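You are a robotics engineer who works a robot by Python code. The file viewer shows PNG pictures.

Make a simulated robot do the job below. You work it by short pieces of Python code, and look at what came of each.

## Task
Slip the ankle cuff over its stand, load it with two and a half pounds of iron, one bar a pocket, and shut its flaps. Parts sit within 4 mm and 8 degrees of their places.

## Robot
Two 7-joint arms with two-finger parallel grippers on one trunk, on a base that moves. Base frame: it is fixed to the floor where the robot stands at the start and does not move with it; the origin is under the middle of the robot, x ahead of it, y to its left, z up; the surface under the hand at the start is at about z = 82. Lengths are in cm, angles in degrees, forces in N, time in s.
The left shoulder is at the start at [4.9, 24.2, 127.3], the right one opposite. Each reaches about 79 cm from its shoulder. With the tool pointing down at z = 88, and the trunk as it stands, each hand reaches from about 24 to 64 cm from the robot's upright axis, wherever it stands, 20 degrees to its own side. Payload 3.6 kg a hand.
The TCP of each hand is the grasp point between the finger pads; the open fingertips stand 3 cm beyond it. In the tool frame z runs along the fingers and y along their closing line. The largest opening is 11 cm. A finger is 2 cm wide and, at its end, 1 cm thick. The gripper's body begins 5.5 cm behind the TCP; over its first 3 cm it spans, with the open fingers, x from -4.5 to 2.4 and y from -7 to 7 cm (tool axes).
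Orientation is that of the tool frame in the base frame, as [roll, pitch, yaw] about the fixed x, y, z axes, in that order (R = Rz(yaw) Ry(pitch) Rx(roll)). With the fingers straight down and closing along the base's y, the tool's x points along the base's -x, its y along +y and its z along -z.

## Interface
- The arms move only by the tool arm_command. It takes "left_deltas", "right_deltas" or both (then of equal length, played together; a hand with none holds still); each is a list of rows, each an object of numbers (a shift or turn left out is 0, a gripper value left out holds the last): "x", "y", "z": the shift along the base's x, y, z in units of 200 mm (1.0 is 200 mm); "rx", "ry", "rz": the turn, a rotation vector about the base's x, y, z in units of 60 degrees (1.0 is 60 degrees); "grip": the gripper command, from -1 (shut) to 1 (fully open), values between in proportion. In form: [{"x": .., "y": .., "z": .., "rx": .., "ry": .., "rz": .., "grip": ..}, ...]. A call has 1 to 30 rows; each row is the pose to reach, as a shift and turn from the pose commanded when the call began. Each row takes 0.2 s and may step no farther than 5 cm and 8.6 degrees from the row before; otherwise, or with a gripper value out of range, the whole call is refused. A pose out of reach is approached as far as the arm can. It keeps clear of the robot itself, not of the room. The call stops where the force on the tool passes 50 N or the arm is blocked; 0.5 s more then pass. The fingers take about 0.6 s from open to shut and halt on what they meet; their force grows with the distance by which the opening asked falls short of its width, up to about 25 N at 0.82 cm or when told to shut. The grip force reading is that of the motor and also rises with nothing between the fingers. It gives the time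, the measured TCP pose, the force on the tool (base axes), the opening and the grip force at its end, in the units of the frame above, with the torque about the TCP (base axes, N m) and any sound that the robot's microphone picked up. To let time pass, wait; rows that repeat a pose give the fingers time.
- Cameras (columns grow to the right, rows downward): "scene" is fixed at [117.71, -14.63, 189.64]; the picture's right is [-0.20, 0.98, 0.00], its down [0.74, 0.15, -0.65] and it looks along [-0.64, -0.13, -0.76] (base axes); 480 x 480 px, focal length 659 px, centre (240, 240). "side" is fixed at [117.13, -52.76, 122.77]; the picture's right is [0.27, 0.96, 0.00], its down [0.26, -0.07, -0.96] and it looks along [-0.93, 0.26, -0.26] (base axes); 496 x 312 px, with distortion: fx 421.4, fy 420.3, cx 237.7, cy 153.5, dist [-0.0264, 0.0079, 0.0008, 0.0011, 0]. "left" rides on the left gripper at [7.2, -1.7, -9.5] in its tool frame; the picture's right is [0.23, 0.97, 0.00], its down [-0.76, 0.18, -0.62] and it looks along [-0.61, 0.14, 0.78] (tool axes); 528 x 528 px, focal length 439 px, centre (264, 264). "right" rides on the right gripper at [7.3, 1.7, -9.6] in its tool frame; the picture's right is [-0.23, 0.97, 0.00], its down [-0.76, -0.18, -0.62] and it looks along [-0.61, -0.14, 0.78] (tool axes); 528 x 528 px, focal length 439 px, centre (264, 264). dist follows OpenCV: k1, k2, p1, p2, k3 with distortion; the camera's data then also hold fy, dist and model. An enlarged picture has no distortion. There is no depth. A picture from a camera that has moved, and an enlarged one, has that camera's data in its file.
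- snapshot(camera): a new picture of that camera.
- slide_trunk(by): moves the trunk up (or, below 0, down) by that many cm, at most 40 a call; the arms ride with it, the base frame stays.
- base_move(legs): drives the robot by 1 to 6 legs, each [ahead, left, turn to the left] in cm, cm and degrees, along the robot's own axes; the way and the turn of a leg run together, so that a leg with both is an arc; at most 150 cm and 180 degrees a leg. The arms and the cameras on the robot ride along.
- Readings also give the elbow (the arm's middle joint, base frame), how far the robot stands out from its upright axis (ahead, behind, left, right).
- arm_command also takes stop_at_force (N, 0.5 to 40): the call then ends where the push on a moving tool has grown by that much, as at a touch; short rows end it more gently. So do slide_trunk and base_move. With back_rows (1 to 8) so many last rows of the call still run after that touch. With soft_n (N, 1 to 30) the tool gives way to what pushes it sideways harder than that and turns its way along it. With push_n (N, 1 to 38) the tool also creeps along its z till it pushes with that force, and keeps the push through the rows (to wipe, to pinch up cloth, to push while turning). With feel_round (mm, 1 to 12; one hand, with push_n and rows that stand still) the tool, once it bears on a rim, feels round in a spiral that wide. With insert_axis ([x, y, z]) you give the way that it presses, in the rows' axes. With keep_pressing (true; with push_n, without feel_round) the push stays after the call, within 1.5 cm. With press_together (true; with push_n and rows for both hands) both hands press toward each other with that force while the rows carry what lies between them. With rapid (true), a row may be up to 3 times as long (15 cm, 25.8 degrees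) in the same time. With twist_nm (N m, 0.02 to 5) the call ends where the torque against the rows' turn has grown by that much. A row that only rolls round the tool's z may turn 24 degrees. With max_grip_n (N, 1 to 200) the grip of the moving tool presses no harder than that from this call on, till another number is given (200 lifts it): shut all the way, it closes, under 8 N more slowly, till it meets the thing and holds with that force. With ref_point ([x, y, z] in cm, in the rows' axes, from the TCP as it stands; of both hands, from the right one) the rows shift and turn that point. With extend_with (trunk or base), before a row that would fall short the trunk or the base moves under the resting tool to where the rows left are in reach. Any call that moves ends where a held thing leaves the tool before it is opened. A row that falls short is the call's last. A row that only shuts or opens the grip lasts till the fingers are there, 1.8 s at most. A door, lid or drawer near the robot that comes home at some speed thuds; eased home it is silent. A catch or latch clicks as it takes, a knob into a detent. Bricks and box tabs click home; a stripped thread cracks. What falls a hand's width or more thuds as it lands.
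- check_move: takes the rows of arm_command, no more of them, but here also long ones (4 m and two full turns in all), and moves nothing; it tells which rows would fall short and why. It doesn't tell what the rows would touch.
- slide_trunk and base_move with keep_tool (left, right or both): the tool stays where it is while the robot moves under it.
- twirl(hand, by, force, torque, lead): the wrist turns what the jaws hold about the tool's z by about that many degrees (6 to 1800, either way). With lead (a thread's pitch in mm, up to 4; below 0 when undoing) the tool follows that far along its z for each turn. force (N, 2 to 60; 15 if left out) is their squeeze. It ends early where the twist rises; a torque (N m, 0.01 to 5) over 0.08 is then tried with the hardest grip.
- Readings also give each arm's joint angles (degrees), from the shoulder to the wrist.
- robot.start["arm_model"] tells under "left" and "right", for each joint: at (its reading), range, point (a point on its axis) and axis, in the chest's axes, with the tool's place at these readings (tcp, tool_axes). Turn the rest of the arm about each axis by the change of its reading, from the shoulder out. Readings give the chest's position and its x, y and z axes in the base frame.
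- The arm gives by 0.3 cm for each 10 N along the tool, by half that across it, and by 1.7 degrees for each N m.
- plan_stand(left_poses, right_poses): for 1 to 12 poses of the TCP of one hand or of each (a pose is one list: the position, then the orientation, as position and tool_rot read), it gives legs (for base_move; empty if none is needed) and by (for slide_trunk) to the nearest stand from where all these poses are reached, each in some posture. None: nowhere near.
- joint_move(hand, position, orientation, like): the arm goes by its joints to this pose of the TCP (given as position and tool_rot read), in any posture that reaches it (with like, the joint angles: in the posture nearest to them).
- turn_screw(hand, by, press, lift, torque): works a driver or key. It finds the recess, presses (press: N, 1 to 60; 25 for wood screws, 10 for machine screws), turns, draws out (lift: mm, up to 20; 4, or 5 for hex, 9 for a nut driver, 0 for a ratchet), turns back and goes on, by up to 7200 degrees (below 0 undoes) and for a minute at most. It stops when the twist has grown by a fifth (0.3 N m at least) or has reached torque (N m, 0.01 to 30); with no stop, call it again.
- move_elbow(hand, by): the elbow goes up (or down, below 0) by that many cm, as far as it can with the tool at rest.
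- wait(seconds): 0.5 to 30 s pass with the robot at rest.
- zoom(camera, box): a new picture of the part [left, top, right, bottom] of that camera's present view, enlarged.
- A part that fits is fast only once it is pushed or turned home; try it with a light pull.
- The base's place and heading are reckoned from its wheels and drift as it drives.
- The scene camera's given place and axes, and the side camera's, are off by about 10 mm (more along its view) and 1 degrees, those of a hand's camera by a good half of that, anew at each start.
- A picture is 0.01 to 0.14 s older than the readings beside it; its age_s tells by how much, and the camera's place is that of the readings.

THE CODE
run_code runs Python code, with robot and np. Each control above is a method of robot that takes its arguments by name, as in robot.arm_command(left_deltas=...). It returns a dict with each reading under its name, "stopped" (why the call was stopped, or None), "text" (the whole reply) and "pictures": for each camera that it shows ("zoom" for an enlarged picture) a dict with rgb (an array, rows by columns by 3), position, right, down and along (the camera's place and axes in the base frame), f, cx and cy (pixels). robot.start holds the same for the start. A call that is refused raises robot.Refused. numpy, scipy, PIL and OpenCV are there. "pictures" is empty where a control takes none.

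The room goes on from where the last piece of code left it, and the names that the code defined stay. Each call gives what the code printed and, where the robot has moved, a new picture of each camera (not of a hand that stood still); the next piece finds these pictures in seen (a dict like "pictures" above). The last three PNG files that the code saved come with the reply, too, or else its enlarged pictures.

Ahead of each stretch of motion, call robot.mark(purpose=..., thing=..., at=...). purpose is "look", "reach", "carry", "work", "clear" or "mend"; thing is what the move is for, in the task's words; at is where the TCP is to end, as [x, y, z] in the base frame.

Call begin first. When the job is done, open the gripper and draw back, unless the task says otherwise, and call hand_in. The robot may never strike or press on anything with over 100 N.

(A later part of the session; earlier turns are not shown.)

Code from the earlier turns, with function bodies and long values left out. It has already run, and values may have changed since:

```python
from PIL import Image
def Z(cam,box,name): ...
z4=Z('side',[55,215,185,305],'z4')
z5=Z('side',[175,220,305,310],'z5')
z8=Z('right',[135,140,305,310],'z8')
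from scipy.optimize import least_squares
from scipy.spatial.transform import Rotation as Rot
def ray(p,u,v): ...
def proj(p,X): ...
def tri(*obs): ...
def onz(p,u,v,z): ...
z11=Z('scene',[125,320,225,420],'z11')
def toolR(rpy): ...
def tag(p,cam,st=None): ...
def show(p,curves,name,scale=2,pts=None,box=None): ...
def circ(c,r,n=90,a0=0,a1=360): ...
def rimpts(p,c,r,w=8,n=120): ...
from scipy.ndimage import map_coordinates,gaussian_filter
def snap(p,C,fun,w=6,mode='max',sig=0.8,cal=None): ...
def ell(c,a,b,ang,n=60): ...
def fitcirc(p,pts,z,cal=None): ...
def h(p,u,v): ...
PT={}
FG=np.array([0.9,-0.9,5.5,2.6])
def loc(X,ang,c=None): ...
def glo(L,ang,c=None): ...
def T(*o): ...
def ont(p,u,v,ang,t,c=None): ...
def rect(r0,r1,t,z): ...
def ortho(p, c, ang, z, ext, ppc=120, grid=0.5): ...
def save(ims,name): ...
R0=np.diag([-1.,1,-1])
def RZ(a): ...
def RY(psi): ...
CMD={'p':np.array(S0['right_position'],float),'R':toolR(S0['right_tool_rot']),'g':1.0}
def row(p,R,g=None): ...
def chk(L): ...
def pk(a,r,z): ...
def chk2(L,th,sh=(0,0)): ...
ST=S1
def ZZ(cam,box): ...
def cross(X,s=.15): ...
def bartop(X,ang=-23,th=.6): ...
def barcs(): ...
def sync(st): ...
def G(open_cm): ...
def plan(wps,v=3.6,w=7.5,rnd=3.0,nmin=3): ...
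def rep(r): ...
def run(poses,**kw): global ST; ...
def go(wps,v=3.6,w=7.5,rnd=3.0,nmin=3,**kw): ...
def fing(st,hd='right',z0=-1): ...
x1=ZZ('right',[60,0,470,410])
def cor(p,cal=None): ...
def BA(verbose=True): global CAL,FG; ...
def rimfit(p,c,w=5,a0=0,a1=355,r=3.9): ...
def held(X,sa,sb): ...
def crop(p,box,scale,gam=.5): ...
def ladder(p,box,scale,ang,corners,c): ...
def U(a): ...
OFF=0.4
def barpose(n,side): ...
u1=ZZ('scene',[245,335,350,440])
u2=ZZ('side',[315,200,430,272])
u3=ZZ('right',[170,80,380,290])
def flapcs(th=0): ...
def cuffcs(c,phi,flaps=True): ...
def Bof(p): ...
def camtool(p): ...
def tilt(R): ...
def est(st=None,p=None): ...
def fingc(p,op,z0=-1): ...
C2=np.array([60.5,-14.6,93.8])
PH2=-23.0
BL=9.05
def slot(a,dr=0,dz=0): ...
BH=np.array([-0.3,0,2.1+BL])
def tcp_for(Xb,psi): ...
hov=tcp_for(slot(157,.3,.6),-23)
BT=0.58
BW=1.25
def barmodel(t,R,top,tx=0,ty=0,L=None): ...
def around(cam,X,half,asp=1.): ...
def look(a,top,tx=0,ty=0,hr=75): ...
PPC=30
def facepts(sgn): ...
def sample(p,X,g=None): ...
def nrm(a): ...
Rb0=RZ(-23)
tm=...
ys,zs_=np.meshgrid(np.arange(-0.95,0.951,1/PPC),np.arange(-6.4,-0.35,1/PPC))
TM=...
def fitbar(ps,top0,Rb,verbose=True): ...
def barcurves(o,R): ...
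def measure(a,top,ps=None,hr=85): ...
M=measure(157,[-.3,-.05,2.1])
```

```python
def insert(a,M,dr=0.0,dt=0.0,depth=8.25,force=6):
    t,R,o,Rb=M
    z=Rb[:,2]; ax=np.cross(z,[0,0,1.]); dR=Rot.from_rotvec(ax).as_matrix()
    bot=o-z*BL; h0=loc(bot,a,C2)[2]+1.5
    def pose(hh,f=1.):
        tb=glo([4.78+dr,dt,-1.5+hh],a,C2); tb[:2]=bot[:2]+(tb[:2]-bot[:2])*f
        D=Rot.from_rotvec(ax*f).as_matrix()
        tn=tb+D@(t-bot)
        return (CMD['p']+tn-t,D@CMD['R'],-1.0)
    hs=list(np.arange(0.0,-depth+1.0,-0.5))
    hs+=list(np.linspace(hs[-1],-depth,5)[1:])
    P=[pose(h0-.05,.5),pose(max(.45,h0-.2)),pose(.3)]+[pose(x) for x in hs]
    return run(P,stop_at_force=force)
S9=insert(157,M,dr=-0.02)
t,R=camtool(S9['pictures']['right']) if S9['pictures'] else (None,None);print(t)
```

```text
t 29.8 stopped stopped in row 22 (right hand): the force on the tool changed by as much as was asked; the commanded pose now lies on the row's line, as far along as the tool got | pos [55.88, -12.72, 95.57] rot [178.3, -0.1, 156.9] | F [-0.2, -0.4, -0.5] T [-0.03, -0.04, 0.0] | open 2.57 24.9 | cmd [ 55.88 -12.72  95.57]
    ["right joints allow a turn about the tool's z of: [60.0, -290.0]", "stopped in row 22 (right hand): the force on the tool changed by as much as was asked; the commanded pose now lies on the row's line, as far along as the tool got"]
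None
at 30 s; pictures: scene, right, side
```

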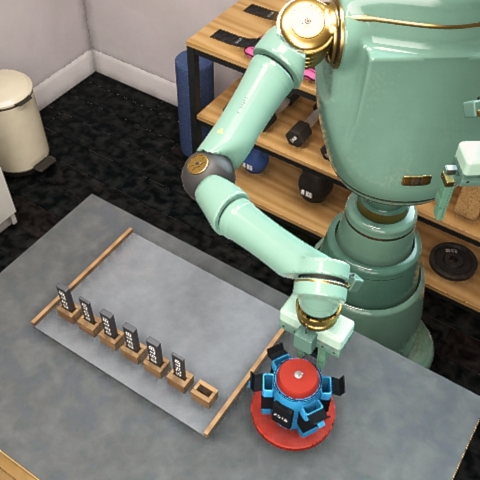

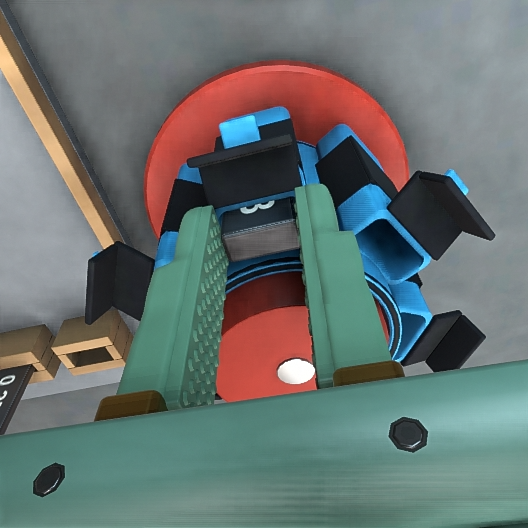

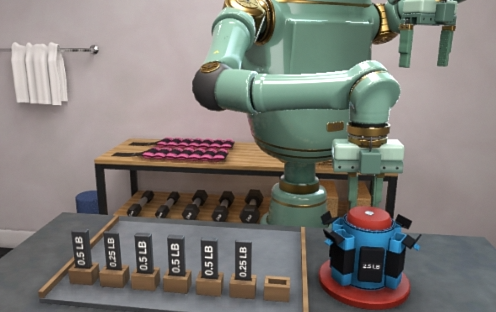

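```python
t,R=camtool(seen['right']);print('actual',t,tilt(R))
# commanded pose along the rows' line
t_,R_,o_,Rb_=M; z=Rb_[:,2]; D=Rot.from_rotvec(np.cross(z,[0,0,1.])).as_matrix(); bot=o_-z*BL
tn=glo([4.76,0,-1.5-7.9],157,C2)+D@(t_-bot); c=hov+tn-t_; print('line',c,tilt(D@RY(-23)))
BIAS=np.array([0.05,0.17,0.])
CMD['p']=np.array([c[0]+BIAS[0],c[1]+BIAS[1],t[2]]);CMD['R']=D@RY(-23)
def run(poses,**kw):
    global ST
    assert len(poses)<=30,len(poses)
    r=robot.arm_command(right_deltas=[row(*a) for a in poses],**kw); ST=r
    if poses[-1][2] is not None: CMD['g']=poses[-1][2]
    if r['stopped']:
        Ps=np.array([CMD['p']]+[a[0] for a in poses]); x=np.array(r['right_position']); best=None
        for i in range(len(poses)):
            d=Ps[i+1]-Ps[i]; f=np.clip((x-Ps[i])@d/(d@d+1e-9),0,1); q=Ps[i]+f*d; e=np.linalg.norm(q-x)
            if best is None or e<best[0]: best=(e,q,poses[i][1])
        CMD['p'],CMD['R']=best[1],best[2]
    else: CMD['p']=np.array(poses[-1][0],float); CMD['R']=poses[-1][1]
    rep(r); return r
def nudge(f=.5):
    t,R=camtool(seen['right']);print('actual-cmd',t-CMD['p'],np.degrees(Rot.from_matrix(R@CMD['R'].T).as_rotvec()))
    CMD['p']=CMD['p']+f*(t-CMD['p']); return t,R
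def release_and_reach(n,side,psi_now,via=None):
    here=CMD['p'].copy()
    robot.mark(purpose='clear',thing='0.5 lb iron bar',at=list(map(float,here+[0,0,5])))
    run([(here,CMD['R'],G(3.9))])
    b=barpose(n,side)
    robot.mark(purpose='reach',thing='0.5 lb iron bar',at=list(map(float,b)))
    return go([(np.r_[here[:2],102.0],RY(psi_now),G(4.0),2.0),(np.r_[b[:2],101.5],RY(-23),G(4.2),4),(b+[0,0,2.0],RY(-23),G(4.2))],v=3.4)
DEP=1.0
S10=release_and_reach('b5',+1,-23)
```

```text
actual [ 55.85 -12.73  95.59] [  1.59  -0.63 -23.14]
line [ 55.83 -12.81  95.45] [  1.5   -0.45 -23.  ]
t 30.3 stopped None | pos [55.98, -12.8, 95.57] rot [178.4, -0.2, 156.9] | F [0.0, -0.2, -0.4] T [0.0, -0.02, 0.0] | open 3.85 0.0 | cmd [ 55.88 -12.64  95.59]
    ["right joints allow a turn about the tool's z of: [60.0, -290.0]"]
t 33.5 stopped None | pos [56.38, -40.34, 95.94] rot [179.9, 0.0, 156.8] | F [-0.6, -0.1, 1.0] T [0.0, 0.0, 0.02] | open 4.07 0.1 | cmd [ 56.58 -40.3   96.09]
    ["right joints allow a turn about the tool's z of: [100.0, -250.0]"]
at 34 s; pictures: scene, right, side
```

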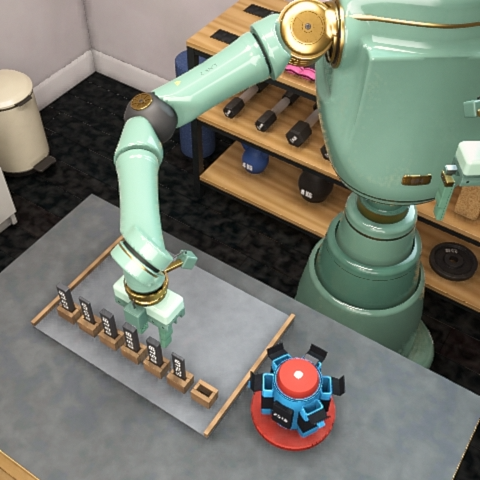

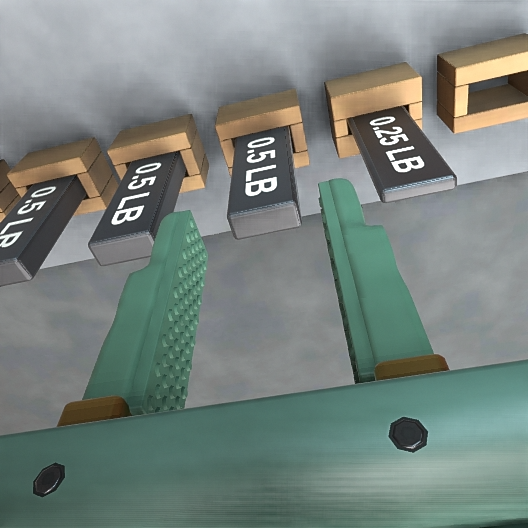

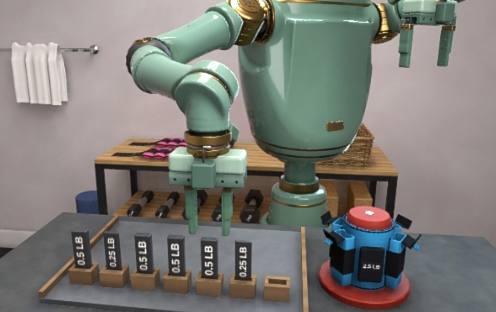

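```python
t,R=nudge(.6)
print('bar top in tool',(PT['b5']-t)@R)
def cuffcheck():
    a=ZZ('scene',[245,335,350,440]);b=ZZ('side',[315,200,430,272])
    x,sd,pts=rimfit(a,C2,a0=-110,a1=110);print('rim scene',x,round(sd,3),len(pts))
    x,sd,pts=rimfit(b,C2,a0=-130,a1=60,w=3);print('rim side',x,round(sd,3),len(pts))
    show(a,cuffcs(C2,PH2),'a1');show(b,cuffcs(C2,PH2),'a2');return a,b
cc=cuffcheck()
u=ZZ('right',[170,80,380,290]);show(u,barcs()+fingc(u,4.1),'a3')
```

```text
actual-cmd [-0.05 -0.05 -0.17] [ 0.02 -0.02 -0.01]
bar top in tool [-0.43  0.06  3.71]
rim scene [ 60.53 -14.61   3.88] 0.006 72
rim side [ 60.44 -14.54   3.87] 0.008 37
at 34 s; pictures: a1.png, a2.png, a3.png
```

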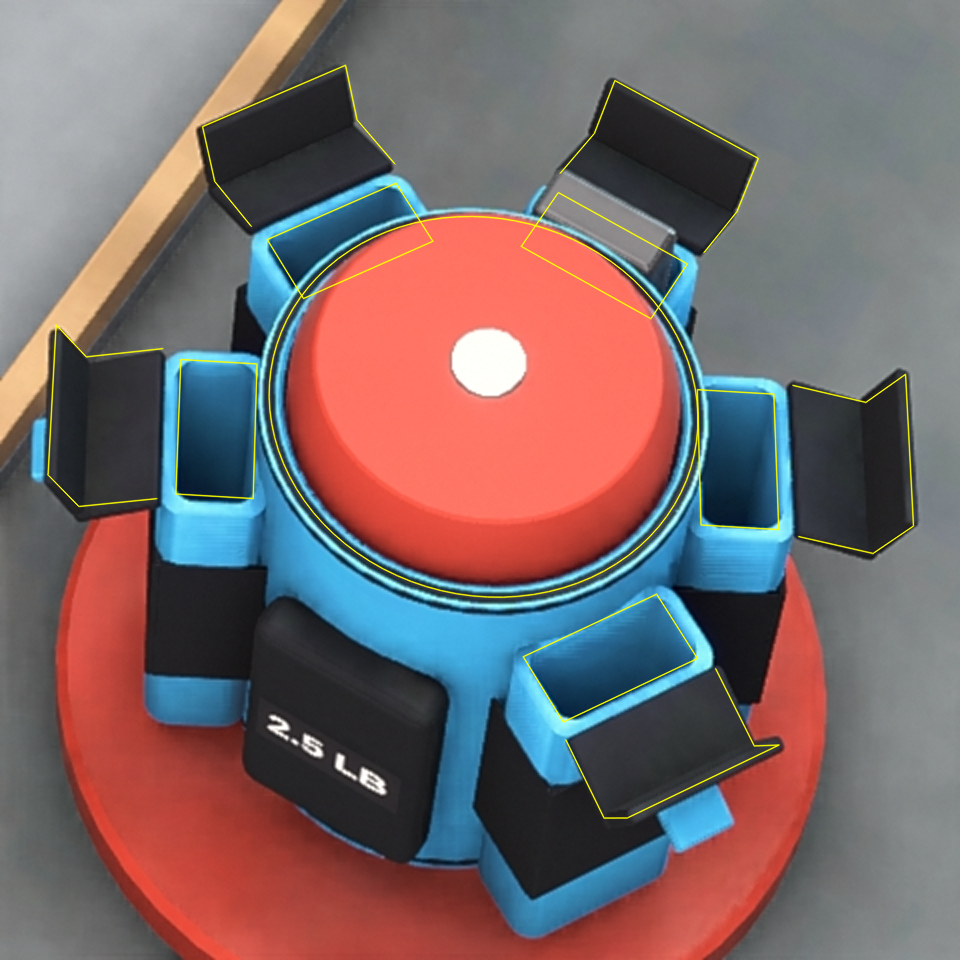

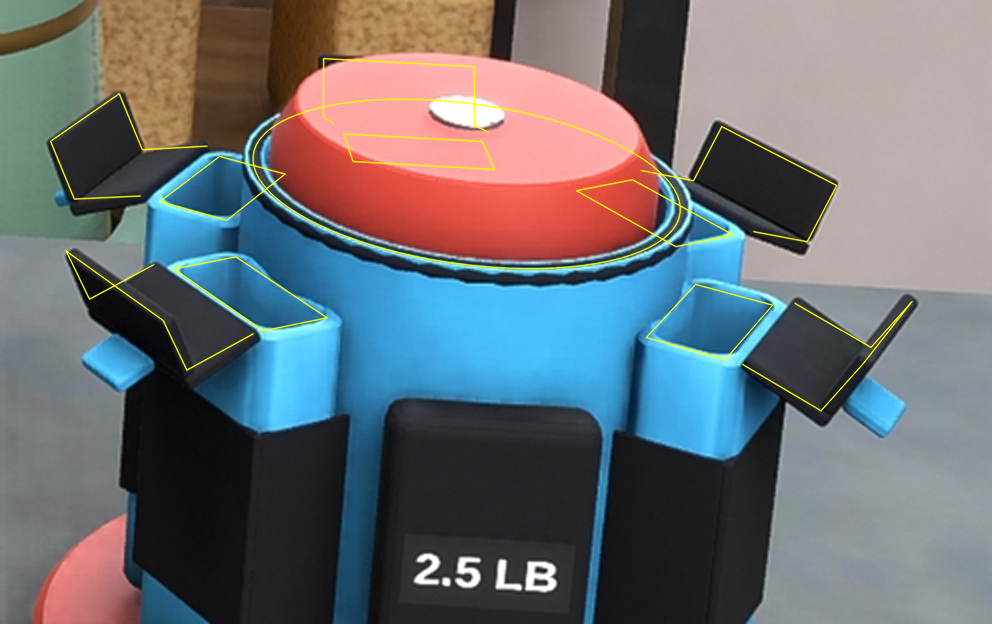

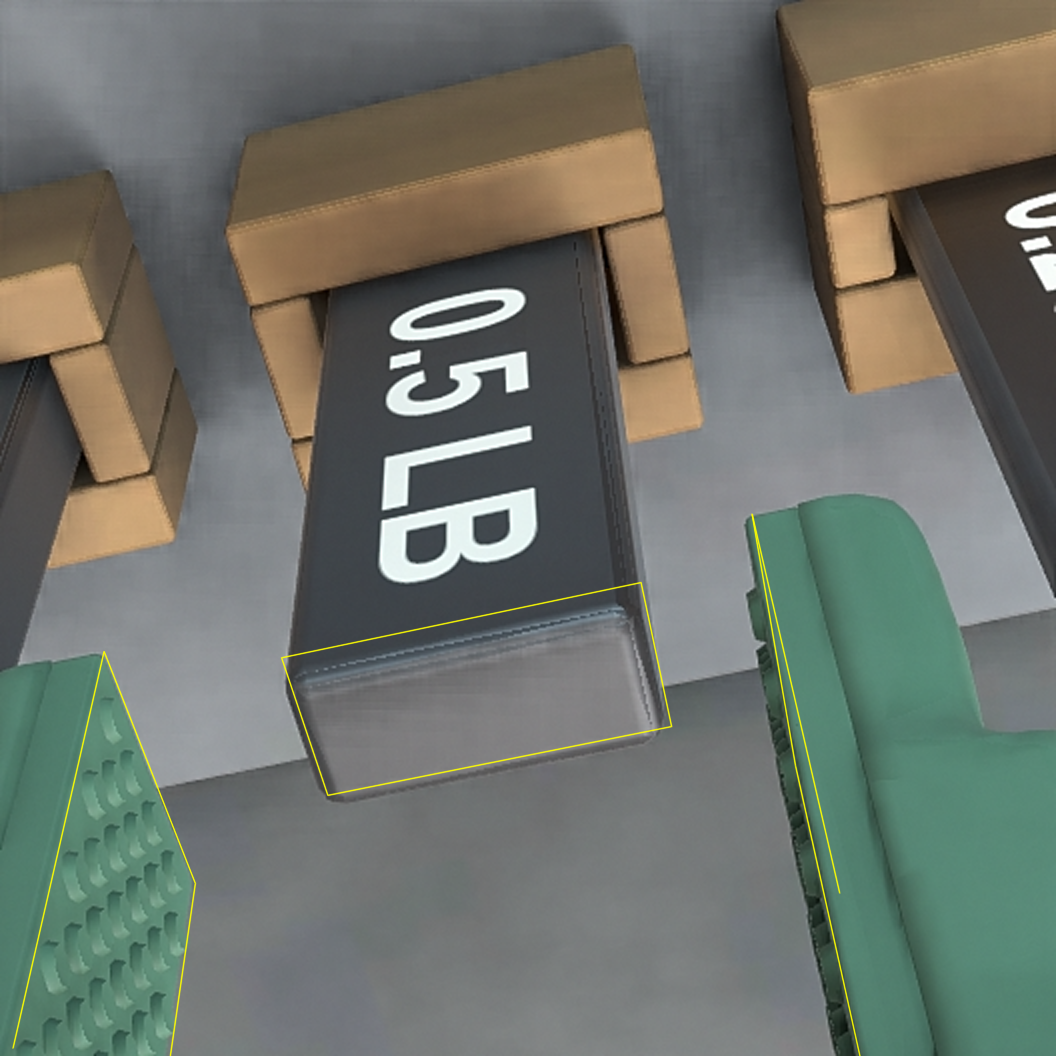

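```python
def barrel(n,p=None):
    p=p or ZZ('right',[170,80,380,290]); q=dict(cor(p),done=True); g=p['rgb'].min(2).astype(np.float32)
    t,R=camtool(p); dz=(ST['right_position'][2]-t[2])/2
    x=np.zeros(2)
    for s in(6,3,1.2):
        T_=gaussian_filter(TM,s)
        f=lambda x:(gaussian_filter(nrm(sample(q,PT[n]+[x[0],x[1],-dz]+facepts(-1)@Rb0.T,g)),s)-T_)[::2,::2].ravel()
        x=least_squares(f,x,jac=lambda x:np.stack([(f(x+e)-f(x-e))/.04 for e in np.eye(2)*.02],1),loss='soft_l1',f_scale=.15).x
    rel=PT[n]+[x[0],x[1],-dz]-t
    print('bar top in tool',rel@R,'shift vs model',x,dz); return rel
def grab(n,side):
    rel=barrel(n)
    b=CMD['p']+rel+U(157)*OFF*side+[0,0,FG[3]-DEP]
    go([(b,RY(-23),G(3.9))],v=1.2)
    return run([(b,RY(-23),-1.0)])
def carry(a,psi,side,vias):
    global BH
    BH=np.array([-OFF*side,0,FG[3]-DEP+BL])
    hov=tcp_for(slot(a,.35,.7),psi)
    robot.mark(purpose='carry',thing='0.5 lb iron bar',at=list(map(float,tcp_for(slot(a,0,-7.9),psi))))
    p=CMD['p'].copy()
    return go([(p+[0,0,10.5],RY(-23),-1,4)]+vias+[(hov+U(a)*.25+[0,0,3.6],RY(psi),-1,2.5),(hov,RY(psi),-1)],v=3.0)
OFF=0.36
S11=grab('b5',+1)
assert 2.3<S11['right_opening']<2.8
S12=carry(217,37,+1,[])
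```

```text
bar top in tool [-0.58 -0.01  3.72] shift vs model [ 0.11 -0.13] 0.0115119662035994
t 34.9 stopped None | pos [56.69, -40.47, 94.29] rot [179.8, -0.2, 156.8] | F [0.0, 0.1, 0.5] T [0.01, -0.02, 0.03] | open 3.85 0.1 | cmd [ 56.75 -40.42  94.15]
    ["right joints allow a turn about the tool's z of: [100.0, -240.0]"]
t 35.5 stopped None | pos [56.71, -40.47, 94.24] rot [179.8, -0.2, 156.9] | F [-0.8, -0.6, 0.2] T [0.02, -0.11, 0.02] | open 2.58 25.8 | cmd [ 56.75 -40.42  94.15]
    ["right joints allow a turn about the tool's z of: [100.0, -240.0]"]
t 39.2 stopped None | pos [56.15, -18.07, 104.06] rot [179.9, -0.1, -143.4] | F [0.3, -0.1, -1.9] T [0.0, 0.0, -0.03] | open 2.58 24.9 | cmd [ 56.12 -17.9  103.93]
    ["right joints allow a turn about the tool's z of: [120.0, -250.0]"]
at 39 s; pictures: scene, right, side, 126_zoom.png
```

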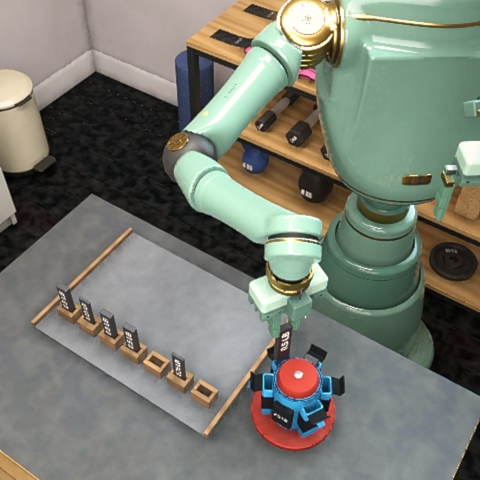

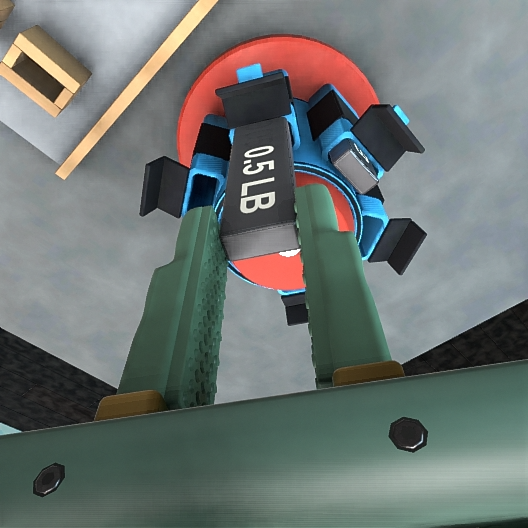

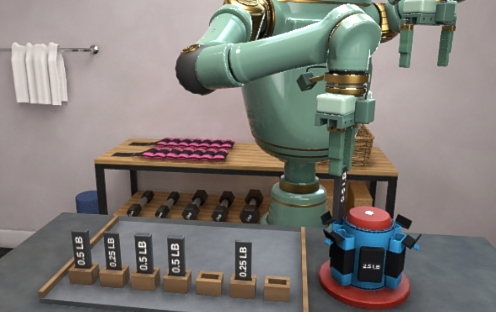

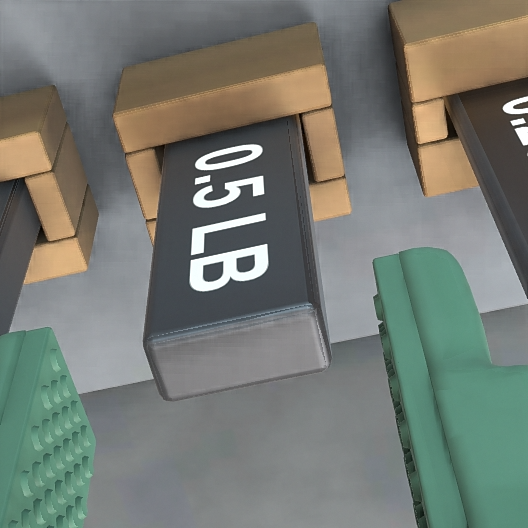

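```python
def fitbar(ps,top0,Rb,verbose=True):
    qs=[dict(cor(p),done=True) for p in ps]; gs=[p['rgb'].min(2).astype(np.float32) for p in ps]
    use=[]
    for q,g in zip(qs,gs):
        d=q['position']-(top0-[0,0,3.5]);d/=np.linalg.norm(d);c=d@Rb[:,0]
        if abs(c)>.2: use.append((q,g,np.sign(c),abs(c)))
    def pose(x): return top0+x[:3],Rot.from_rotvec(np.radians(x[3:6])).as_matrix()@Rb
    def smp(x,q,g,sg):
        o,R=pose(x); return nrm(sample(q,o+facepts(sg)@R.T-(x[6:9] if q['cam']=='right' else 0),g))
    def res(x,s):
        r=[];T_=gaussian_filter(TM,s)
        for q,g,sg,c in use:
            r.append((gaussian_filter(smp(x,q,g,sg),s)-T_)[::2,::2].ravel()*(1 if q['cam']=='right' else .8))
        r.append(np.r_[x[:3]-x[6:9],x[3:]]/np.array([.3,.3,.3,2,2,.4,.08,.08,.08])*.6)
        return np.concatenate(r)
    x=np.zeros(9); st=np.array([.02,.02,.02,.2,.2,.5,.02,.02,.02])
    for s in(8,4,2,1.3):
        f=lambda x:res(x,s)
        x=least_squares(f,x,jac=lambda x:np.stack([(f(x+e)-f(x-e))/(2*e.sum()) for e in np.diag(st)],1),x_scale=st,max_nfev=25).x
    global HS; HS=x[6:9]
    if verbose: print('views',[(q['cam'],round(float(c),2),round(float(np.corrcoef(smp(x,q,g,sg).ravel(),TM.ravel())[0,1]),2)) for q,g,sg,c in use],'hand shift',HS)
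    return pose(x)
def measure(a,top,ps=None,hr=85):
    t,R=camtool(seen['right']); o0=t+R@np.array(top); Rb=R@R0
    if ps is None:
        mid=o0-[0,0,5]
        ps=[around('right',mid+[0,0,1.5],hr+15),around('scene',mid-[0,0,.5],44),around('side',mid-[0,0,.5],42)]
    o,Rb=fitbar(ps,o0,Rb); t=t+HS; ps[0]['position']=ps[0]['position']+HS
    bot=o-Rb[:,2]*BL
    Rl=RZ(a).T@Rb
    print('tool',t,tilt(R),'| top in tool',(o-t)@R)
    print('pocket frame: top',loc(o,a,C2)-[4.78,0,-1.5],'bottom',loc(bot,a,C2)-[4.78,0,-1.5],'yaw',round((np.degrees(np.arctan2(Rl[1,0],Rl[0,0]))+90)%180-90,2))
    cs=barcurves(o,Rb)+[glo(rect(4.07,5.48,1.39,-1.5),a,C2),circ(C2,3.89)]
    for p,n in zip(ps,('a1','a2','a3')): show(p,cs,n)
    return t,R,o,Rb
M=measure(217,[-.36,0,1.95])
```

```text
views [('right', 0.48, 0.98), ('scene', 0.45, 0.98), ('side', 0.37, 0.97)] hand shift [ 0.01 -0.02  0.08]
tool [ 56.12 -17.98 104.06] [ 0.04  0.11 36.72] | top in tool [-0.2  -0.07  1.95]
pocket frame: top [0.56 0.13 9.81] bottom [0.53 0.03 0.76] yaw -0.48
at 39 s; pictures: a1.png, a2.png, a3.png
```

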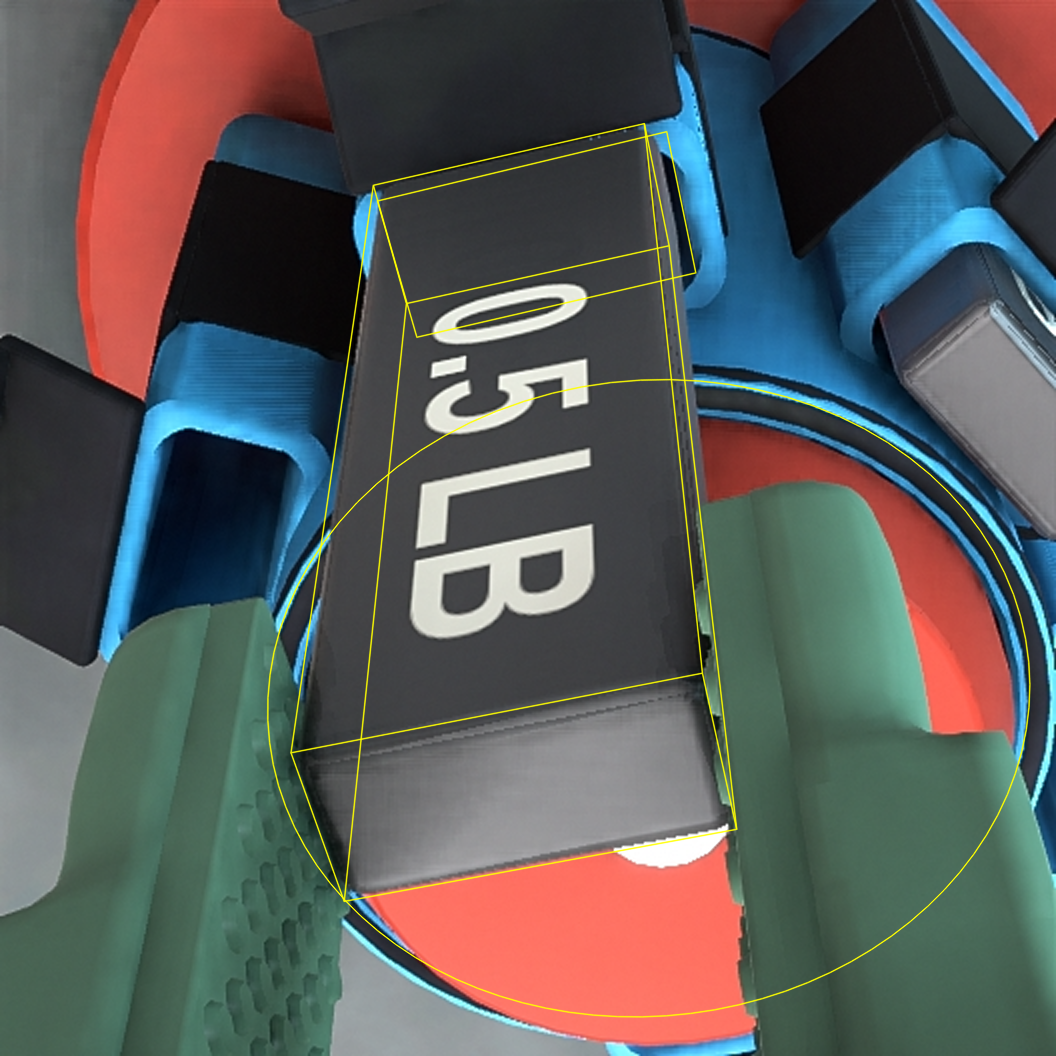

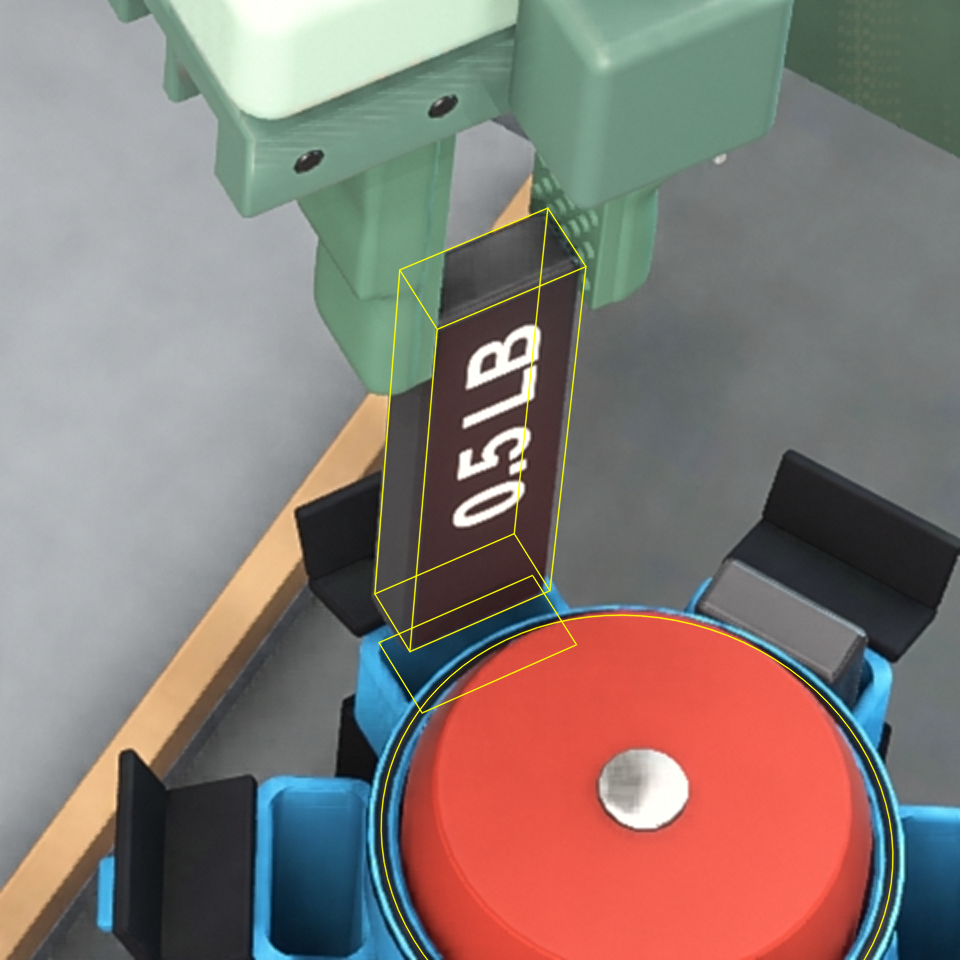

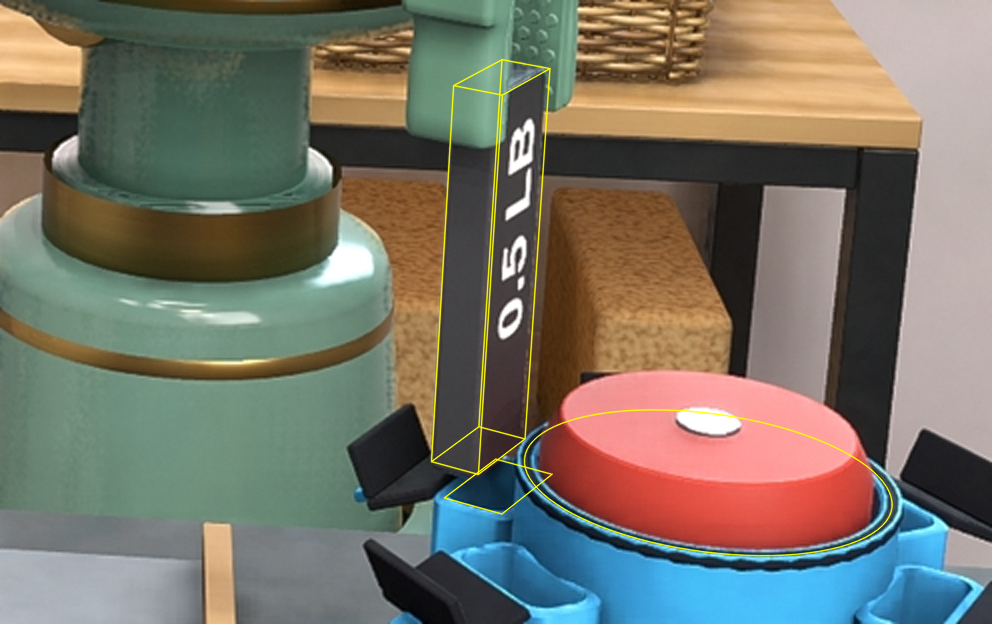

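```python
def insert(a,M,dr=0.0,dt=0.0,depth=8.2,force=6,dr2=0.07):
    t,R,o,Rb=M
    z=Rb[:,2]; ax=np.cross(z,[0,0,1.])
    bot=o-z*BL; h0=loc(bot,a,C2)[2]+1.5
    def pose(hh,f=1.):
        tb=glo([4.78+dr+(dr2-dr)*np.clip(-hh/5,0,1),dt,-1.5+hh],a,C2); tb[:2]=bot[:2]+(tb[:2]-bot[:2])*f
        D=Rot.from_rotvec(ax*f).as_matrix()
        tn=tb+D@(t-bot)
        return (CMD['p']+tn-t,D@CMD['R'],-1.0)
    hs=list(np.arange(0.0,-depth+1.0,-0.5))
    hs+=list(np.linspace(hs[-1],-depth,5)[1:])
    P=[pose(h0-.05,.5),pose(max(.45,h0-.2)),pose(.3)]+[pose(x) for x in hs]
    r=run(P,stop_at_force=force)
    print('bar top over the mouth',round(r['right_position'][2]-(t-o)[2]-(C2[2]-1.5),2)); return r
S13=insert(217,M)
```

```text
t 44.3 stopped stopped in row 22 (right hand): the force on the tool changed by as much as was asked; the commanded pose now lies on the row's line, as far along as the tool got | pos [56.56, -17.54, 95.53] rot [-179.7, -0.2, -143.0] | F [0.1, -0.1, -0.7] T [0.04, 0.03, 0.01] | open 2.58 25.1 | cmd [ 56.42 -17.48  95.53]
    ["right joints allow a turn about the tool's z of: [120.0, -220.0]", "stopped in row 22 (right hand): the force on the tool changed by as much as was asked; the commanded pose now lies on the row's line, as far along as the tool got"]
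bar top over the mouth 1.28
at 44 s; pictures: scene, right, side
```

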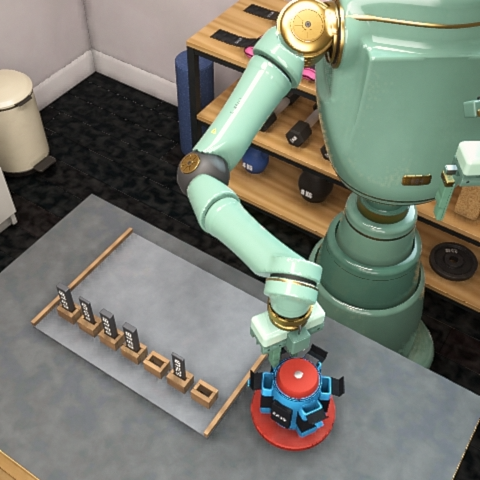

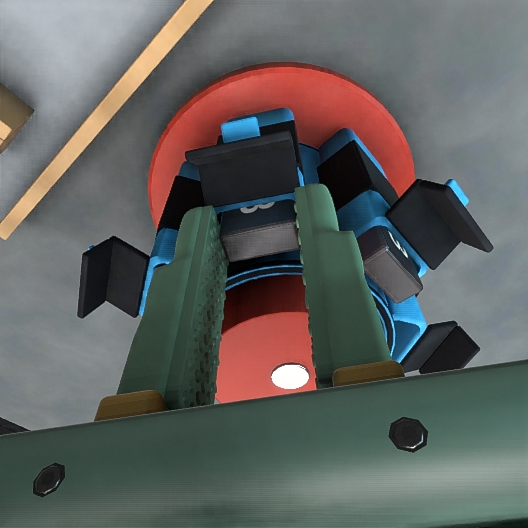

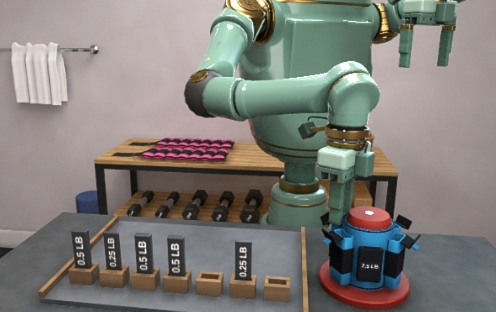

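```python
print(camtool(seen['right'])[0])
CMD['p'][2]-=0.06
OFF=0.4
S14=release_and_reach('b4',-1,37)
```

```text
[ 56.43 -17.56  95.4 ]
t 44.8 stopped None | pos [56.4, -17.71, 95.4] rot [-179.7, -0.4, -142.8] | F [0.8, 0.6, 0.3] T [0.05, 0.03, 0.02] | open 3.86 0.1 | cmd [ 56.42 -17.48  95.47]
    ["right joints allow a turn about the tool's z of: [120.0, -220.0]"]
t 47.8 stopped None | pos [55.24, -45.65, 96.13] rot [179.7, -0.4, 156.8] | F [-0.2, 0.3, -0.7] T [0.02, -0.04, -0.01] | open 4.2 0.1 | cmd [ 55.2  -45.57  96.07]
    ["right joints allow a turn about the tool's z of: [110.0, -240.0]"]
at 48 s; pictures: scene, right, side
```

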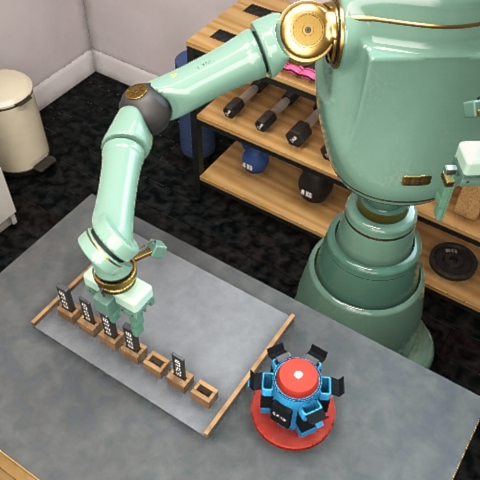

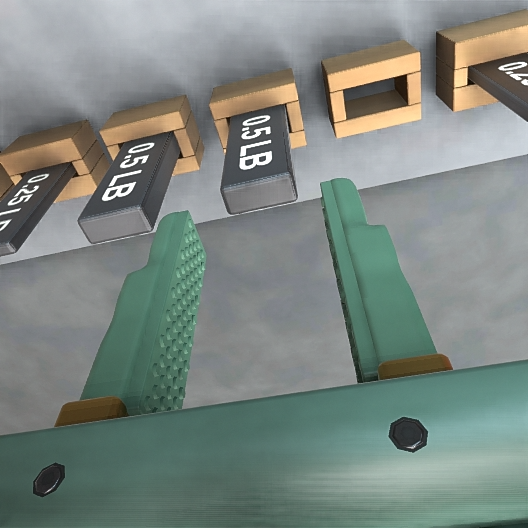

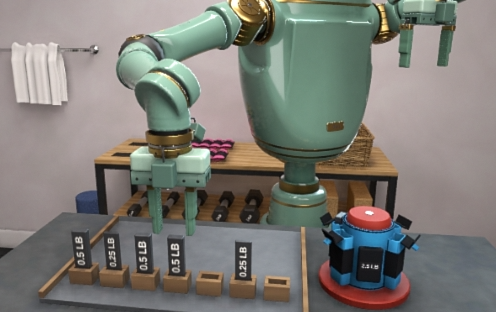

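```python
t,R=nudge(.4)
rel=barrel('b4')
cc=cuffcheck()
print(robot.check_move(right_deltas=[row(p,RY(a)) for p,a in [([55.2,-45.6,105],-23),([63,-22,108],20),([64.8,-11.3,108],37),([64.8,-11.3,95],37)]])['text'])
```

```text
actual-cmd [ 0.07 -0.17  0.04] [ 0.42  0.18 -0.24]
bar top in tool [0.39 0.04 3.93] shift vs model [ 0.08 -0.1 ] 0.0073715905682121274
rim scene [ 60.48 -14.71   3.88] 0.005 72
rim side [ 60.4  -14.64   3.87] 0.006 38
every row is in reach
at 48 s; pictures: scene, side, a1.png, a2.png
```

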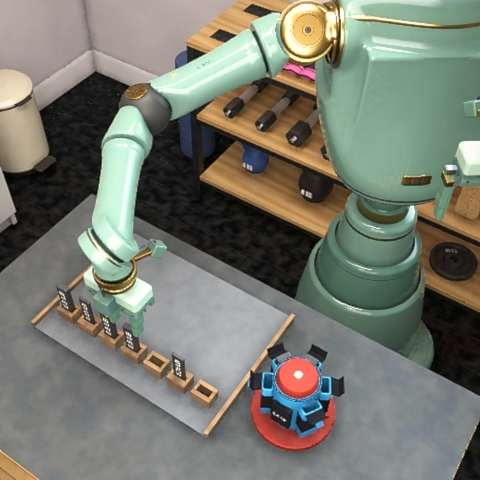

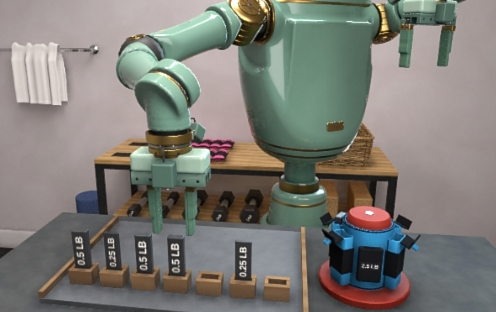

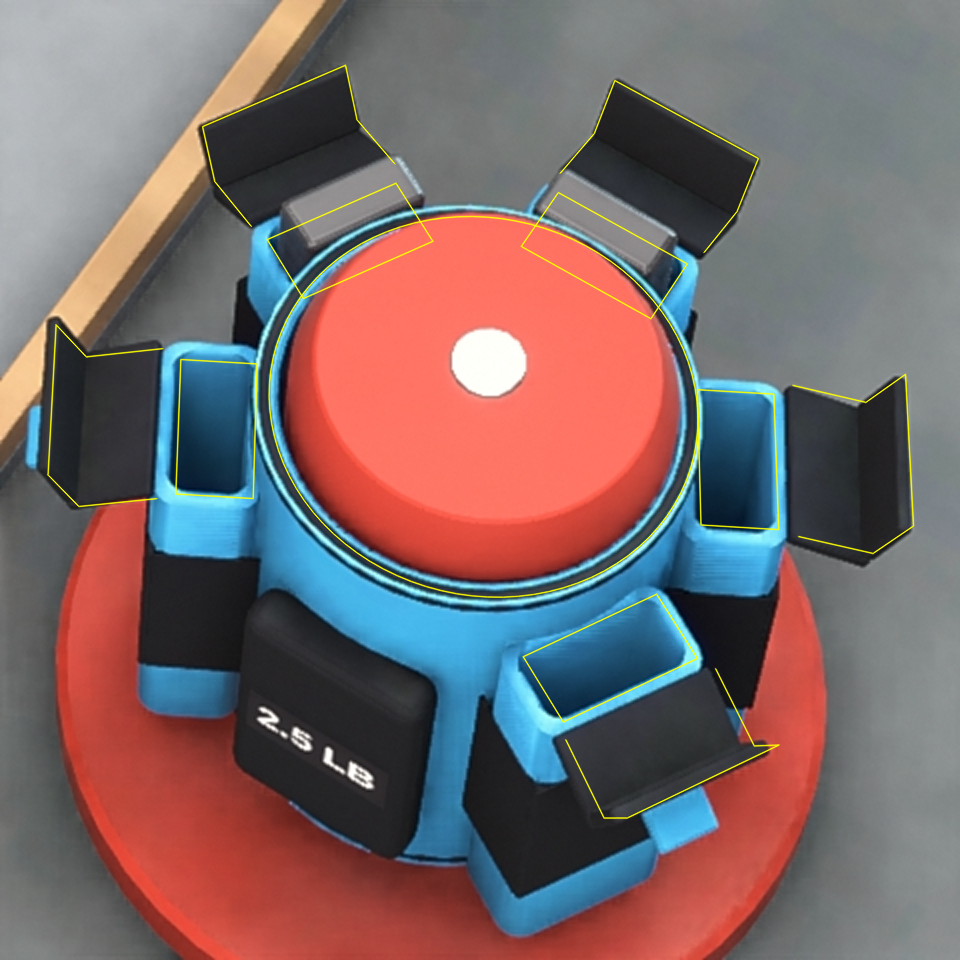

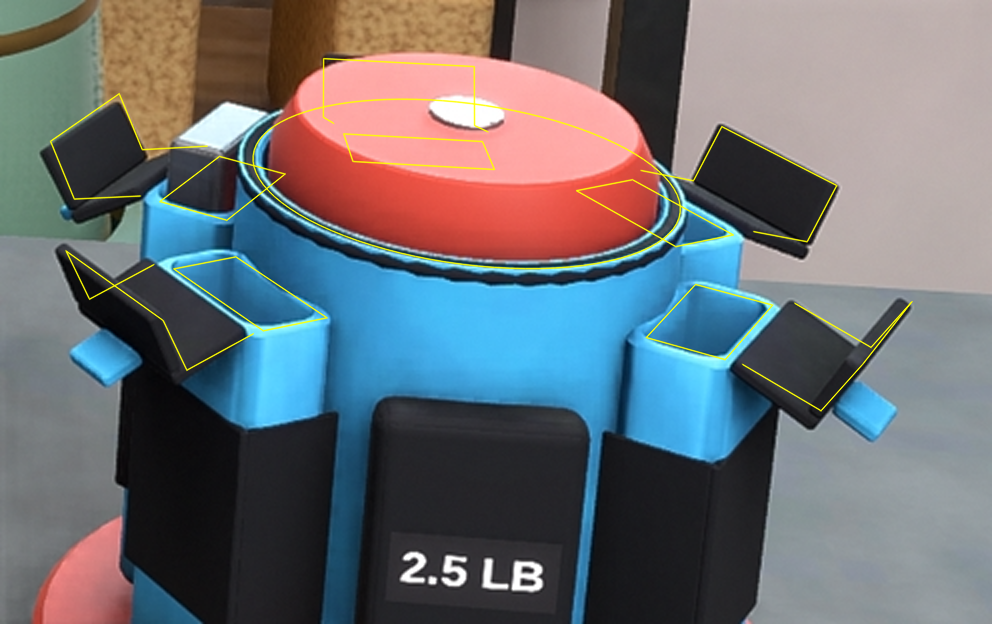

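```python
C2ref=np.array([60.5,-14.6,93.8])
def cufffit(a,b):
    global C2,PH2
    # label plane and rim, matched against the first pictures of the seated cuff
    tt,zz=np.meshgrid(np.arange(-1.5,1.5,.03),np.arange(-7.4,-5.2,.03))
    Lp=np.stack([np.full(tt.size,4.62),tt.ravel(),zz.ravel()],1)
    xs=rimfit(a,C2,a0=-110,a1=110)[0][:2]-[60.52,-14.61]; xd=rimfit(b,C2,a0=-130,a1=60,w=3)[0][:2]-[60.44,-14.55]
    c=C2ref+np.r_[(2*xs+xd)/3,0]; out=[]
    for ref,new in((u1,a),(u2,b)):
        def S(p,c,ph):
            uv=proj(cor(p),glo(Lp,ph,c))-.5;v=map_coordinates(gaussian_filter(p['rgb'].min(2).astype(float),1),[uv[:,1],uv[:,0]],order=1,mode='nearest');return (v-v.mean())/v.std()
        if ref is u2: Lp=Lp+[0,0,.8]
        r0=S(ref,C2ref,-23); phs=np.arange(-40,-6,.1); sc=[(S(new,c,ph)*r0).mean() for ph in phs]; out.append((phs[np.argmax(sc)],max(sc)))
    C2=c;PH2=float(np.mean([o[0] for o in out if o[1]>.8]));print('cuff',C2,PH2,np.round(out,2))
cufffit(*cc)
show(cc[0],cuffcs(C2,PH2),'a1')
DEP=0.88
S15=grab('b4',-1)
assert 2.3<S15['right_opening']<2.8
aC=PH2+60
S16=carry(aC,aC,-1,[([63,-22,108.3],RY(22),-1,5)])
```

```text
cuff [ 60.46 -14.7   93.8 ] -24.44999999999978 [[-24.5    0.99]
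 [-24.4    1.  ]]
bar top in tool [0.39 0.04 3.93] shift vs model [ 0.08 -0.1 ] 0.0073715905682121274
t 48.8 stopped None | pos [55.11, -45.64, 94.14] rot [-179.9, -0.2, 156.9] | F [0.5, 0.3, -1.0] T [0.02, 0.0, 0.02] | open 3.91 0.1 | cmd [ 55.24 -45.57  94.16]
    ["right joints allow a turn about the tool's z of: [110.0, -230.0]"]
t 49.4 stopped None | pos [55.15, -45.67, 94.11] rot [-179.8, -0.2, 156.9] | F [-0.5, -0.7, 0.1] T [-0.03, 0.01, 0.01] | open 2.54 24.8 | cmd [ 55.24 -45.57  94.16]
    ["right joints allow a turn about the tool's z of: [110.0, -230.0]"]
t 53.9 stopped None | pos [65.01, -11.48, 104.0] rot [179.9, 0.2, -144.5] | F [-0.2, -0.1, -1.8] T [0.01, -0.01, 0.03] | open 2.54 24.9 | cmd [ 64.96 -11.48 104.05]
    ["right joints allow a turn about the tool's z of: [130.0, -220.0]"]
at 54 s; pictures: scene, right, side, a1.png
```

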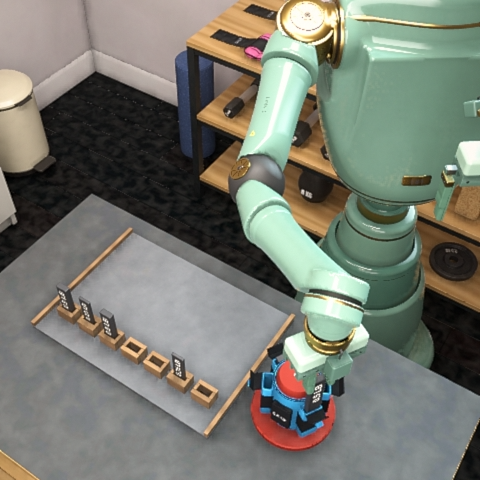

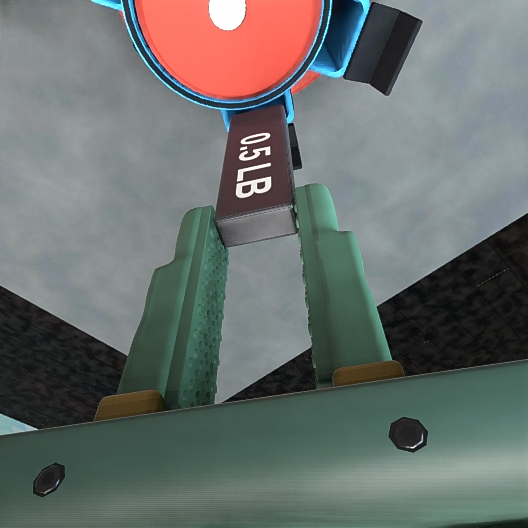

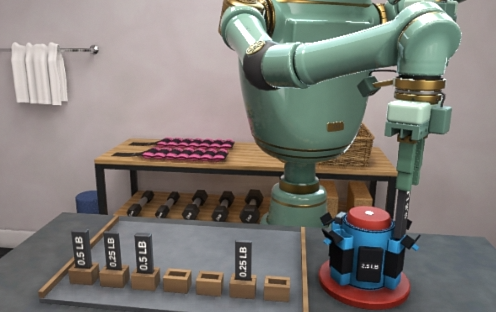

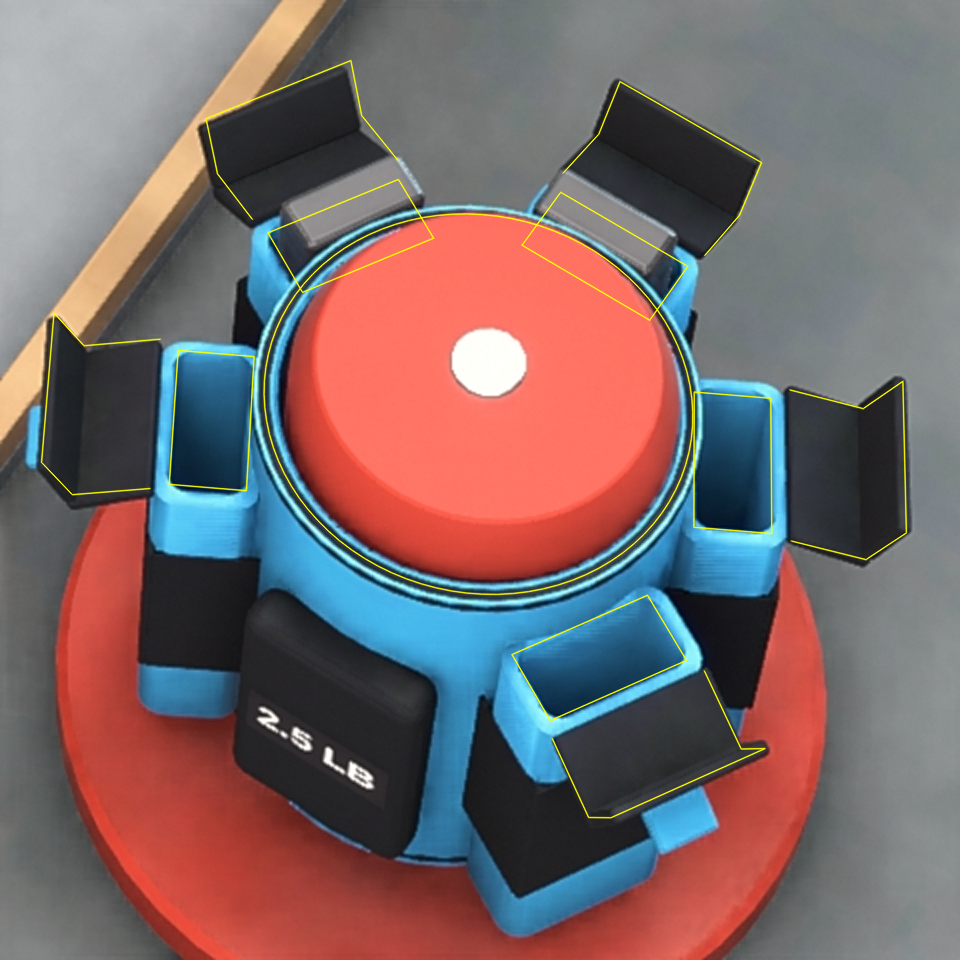

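```python
M=measure(aC,[.36,0,1.95])
```

```text
views [('right', 0.44, 0.99), ('scene', 0.38, 0.97), ('side', 0.26, 0.83)] hand shift [-0.12  0.    0.09]
tool [ 64.94 -11.45 103.9 ] [ 0.19  0.04 35.62] | top in tool [ 0.37 -0.06  1.99]
pocket frame: top [ 0.39 -0.01  9.6 ] bottom [0.44 0.06 0.55] yaw 0.12
at 54 s; pictures: a1.png, a2.png, a3.png
```

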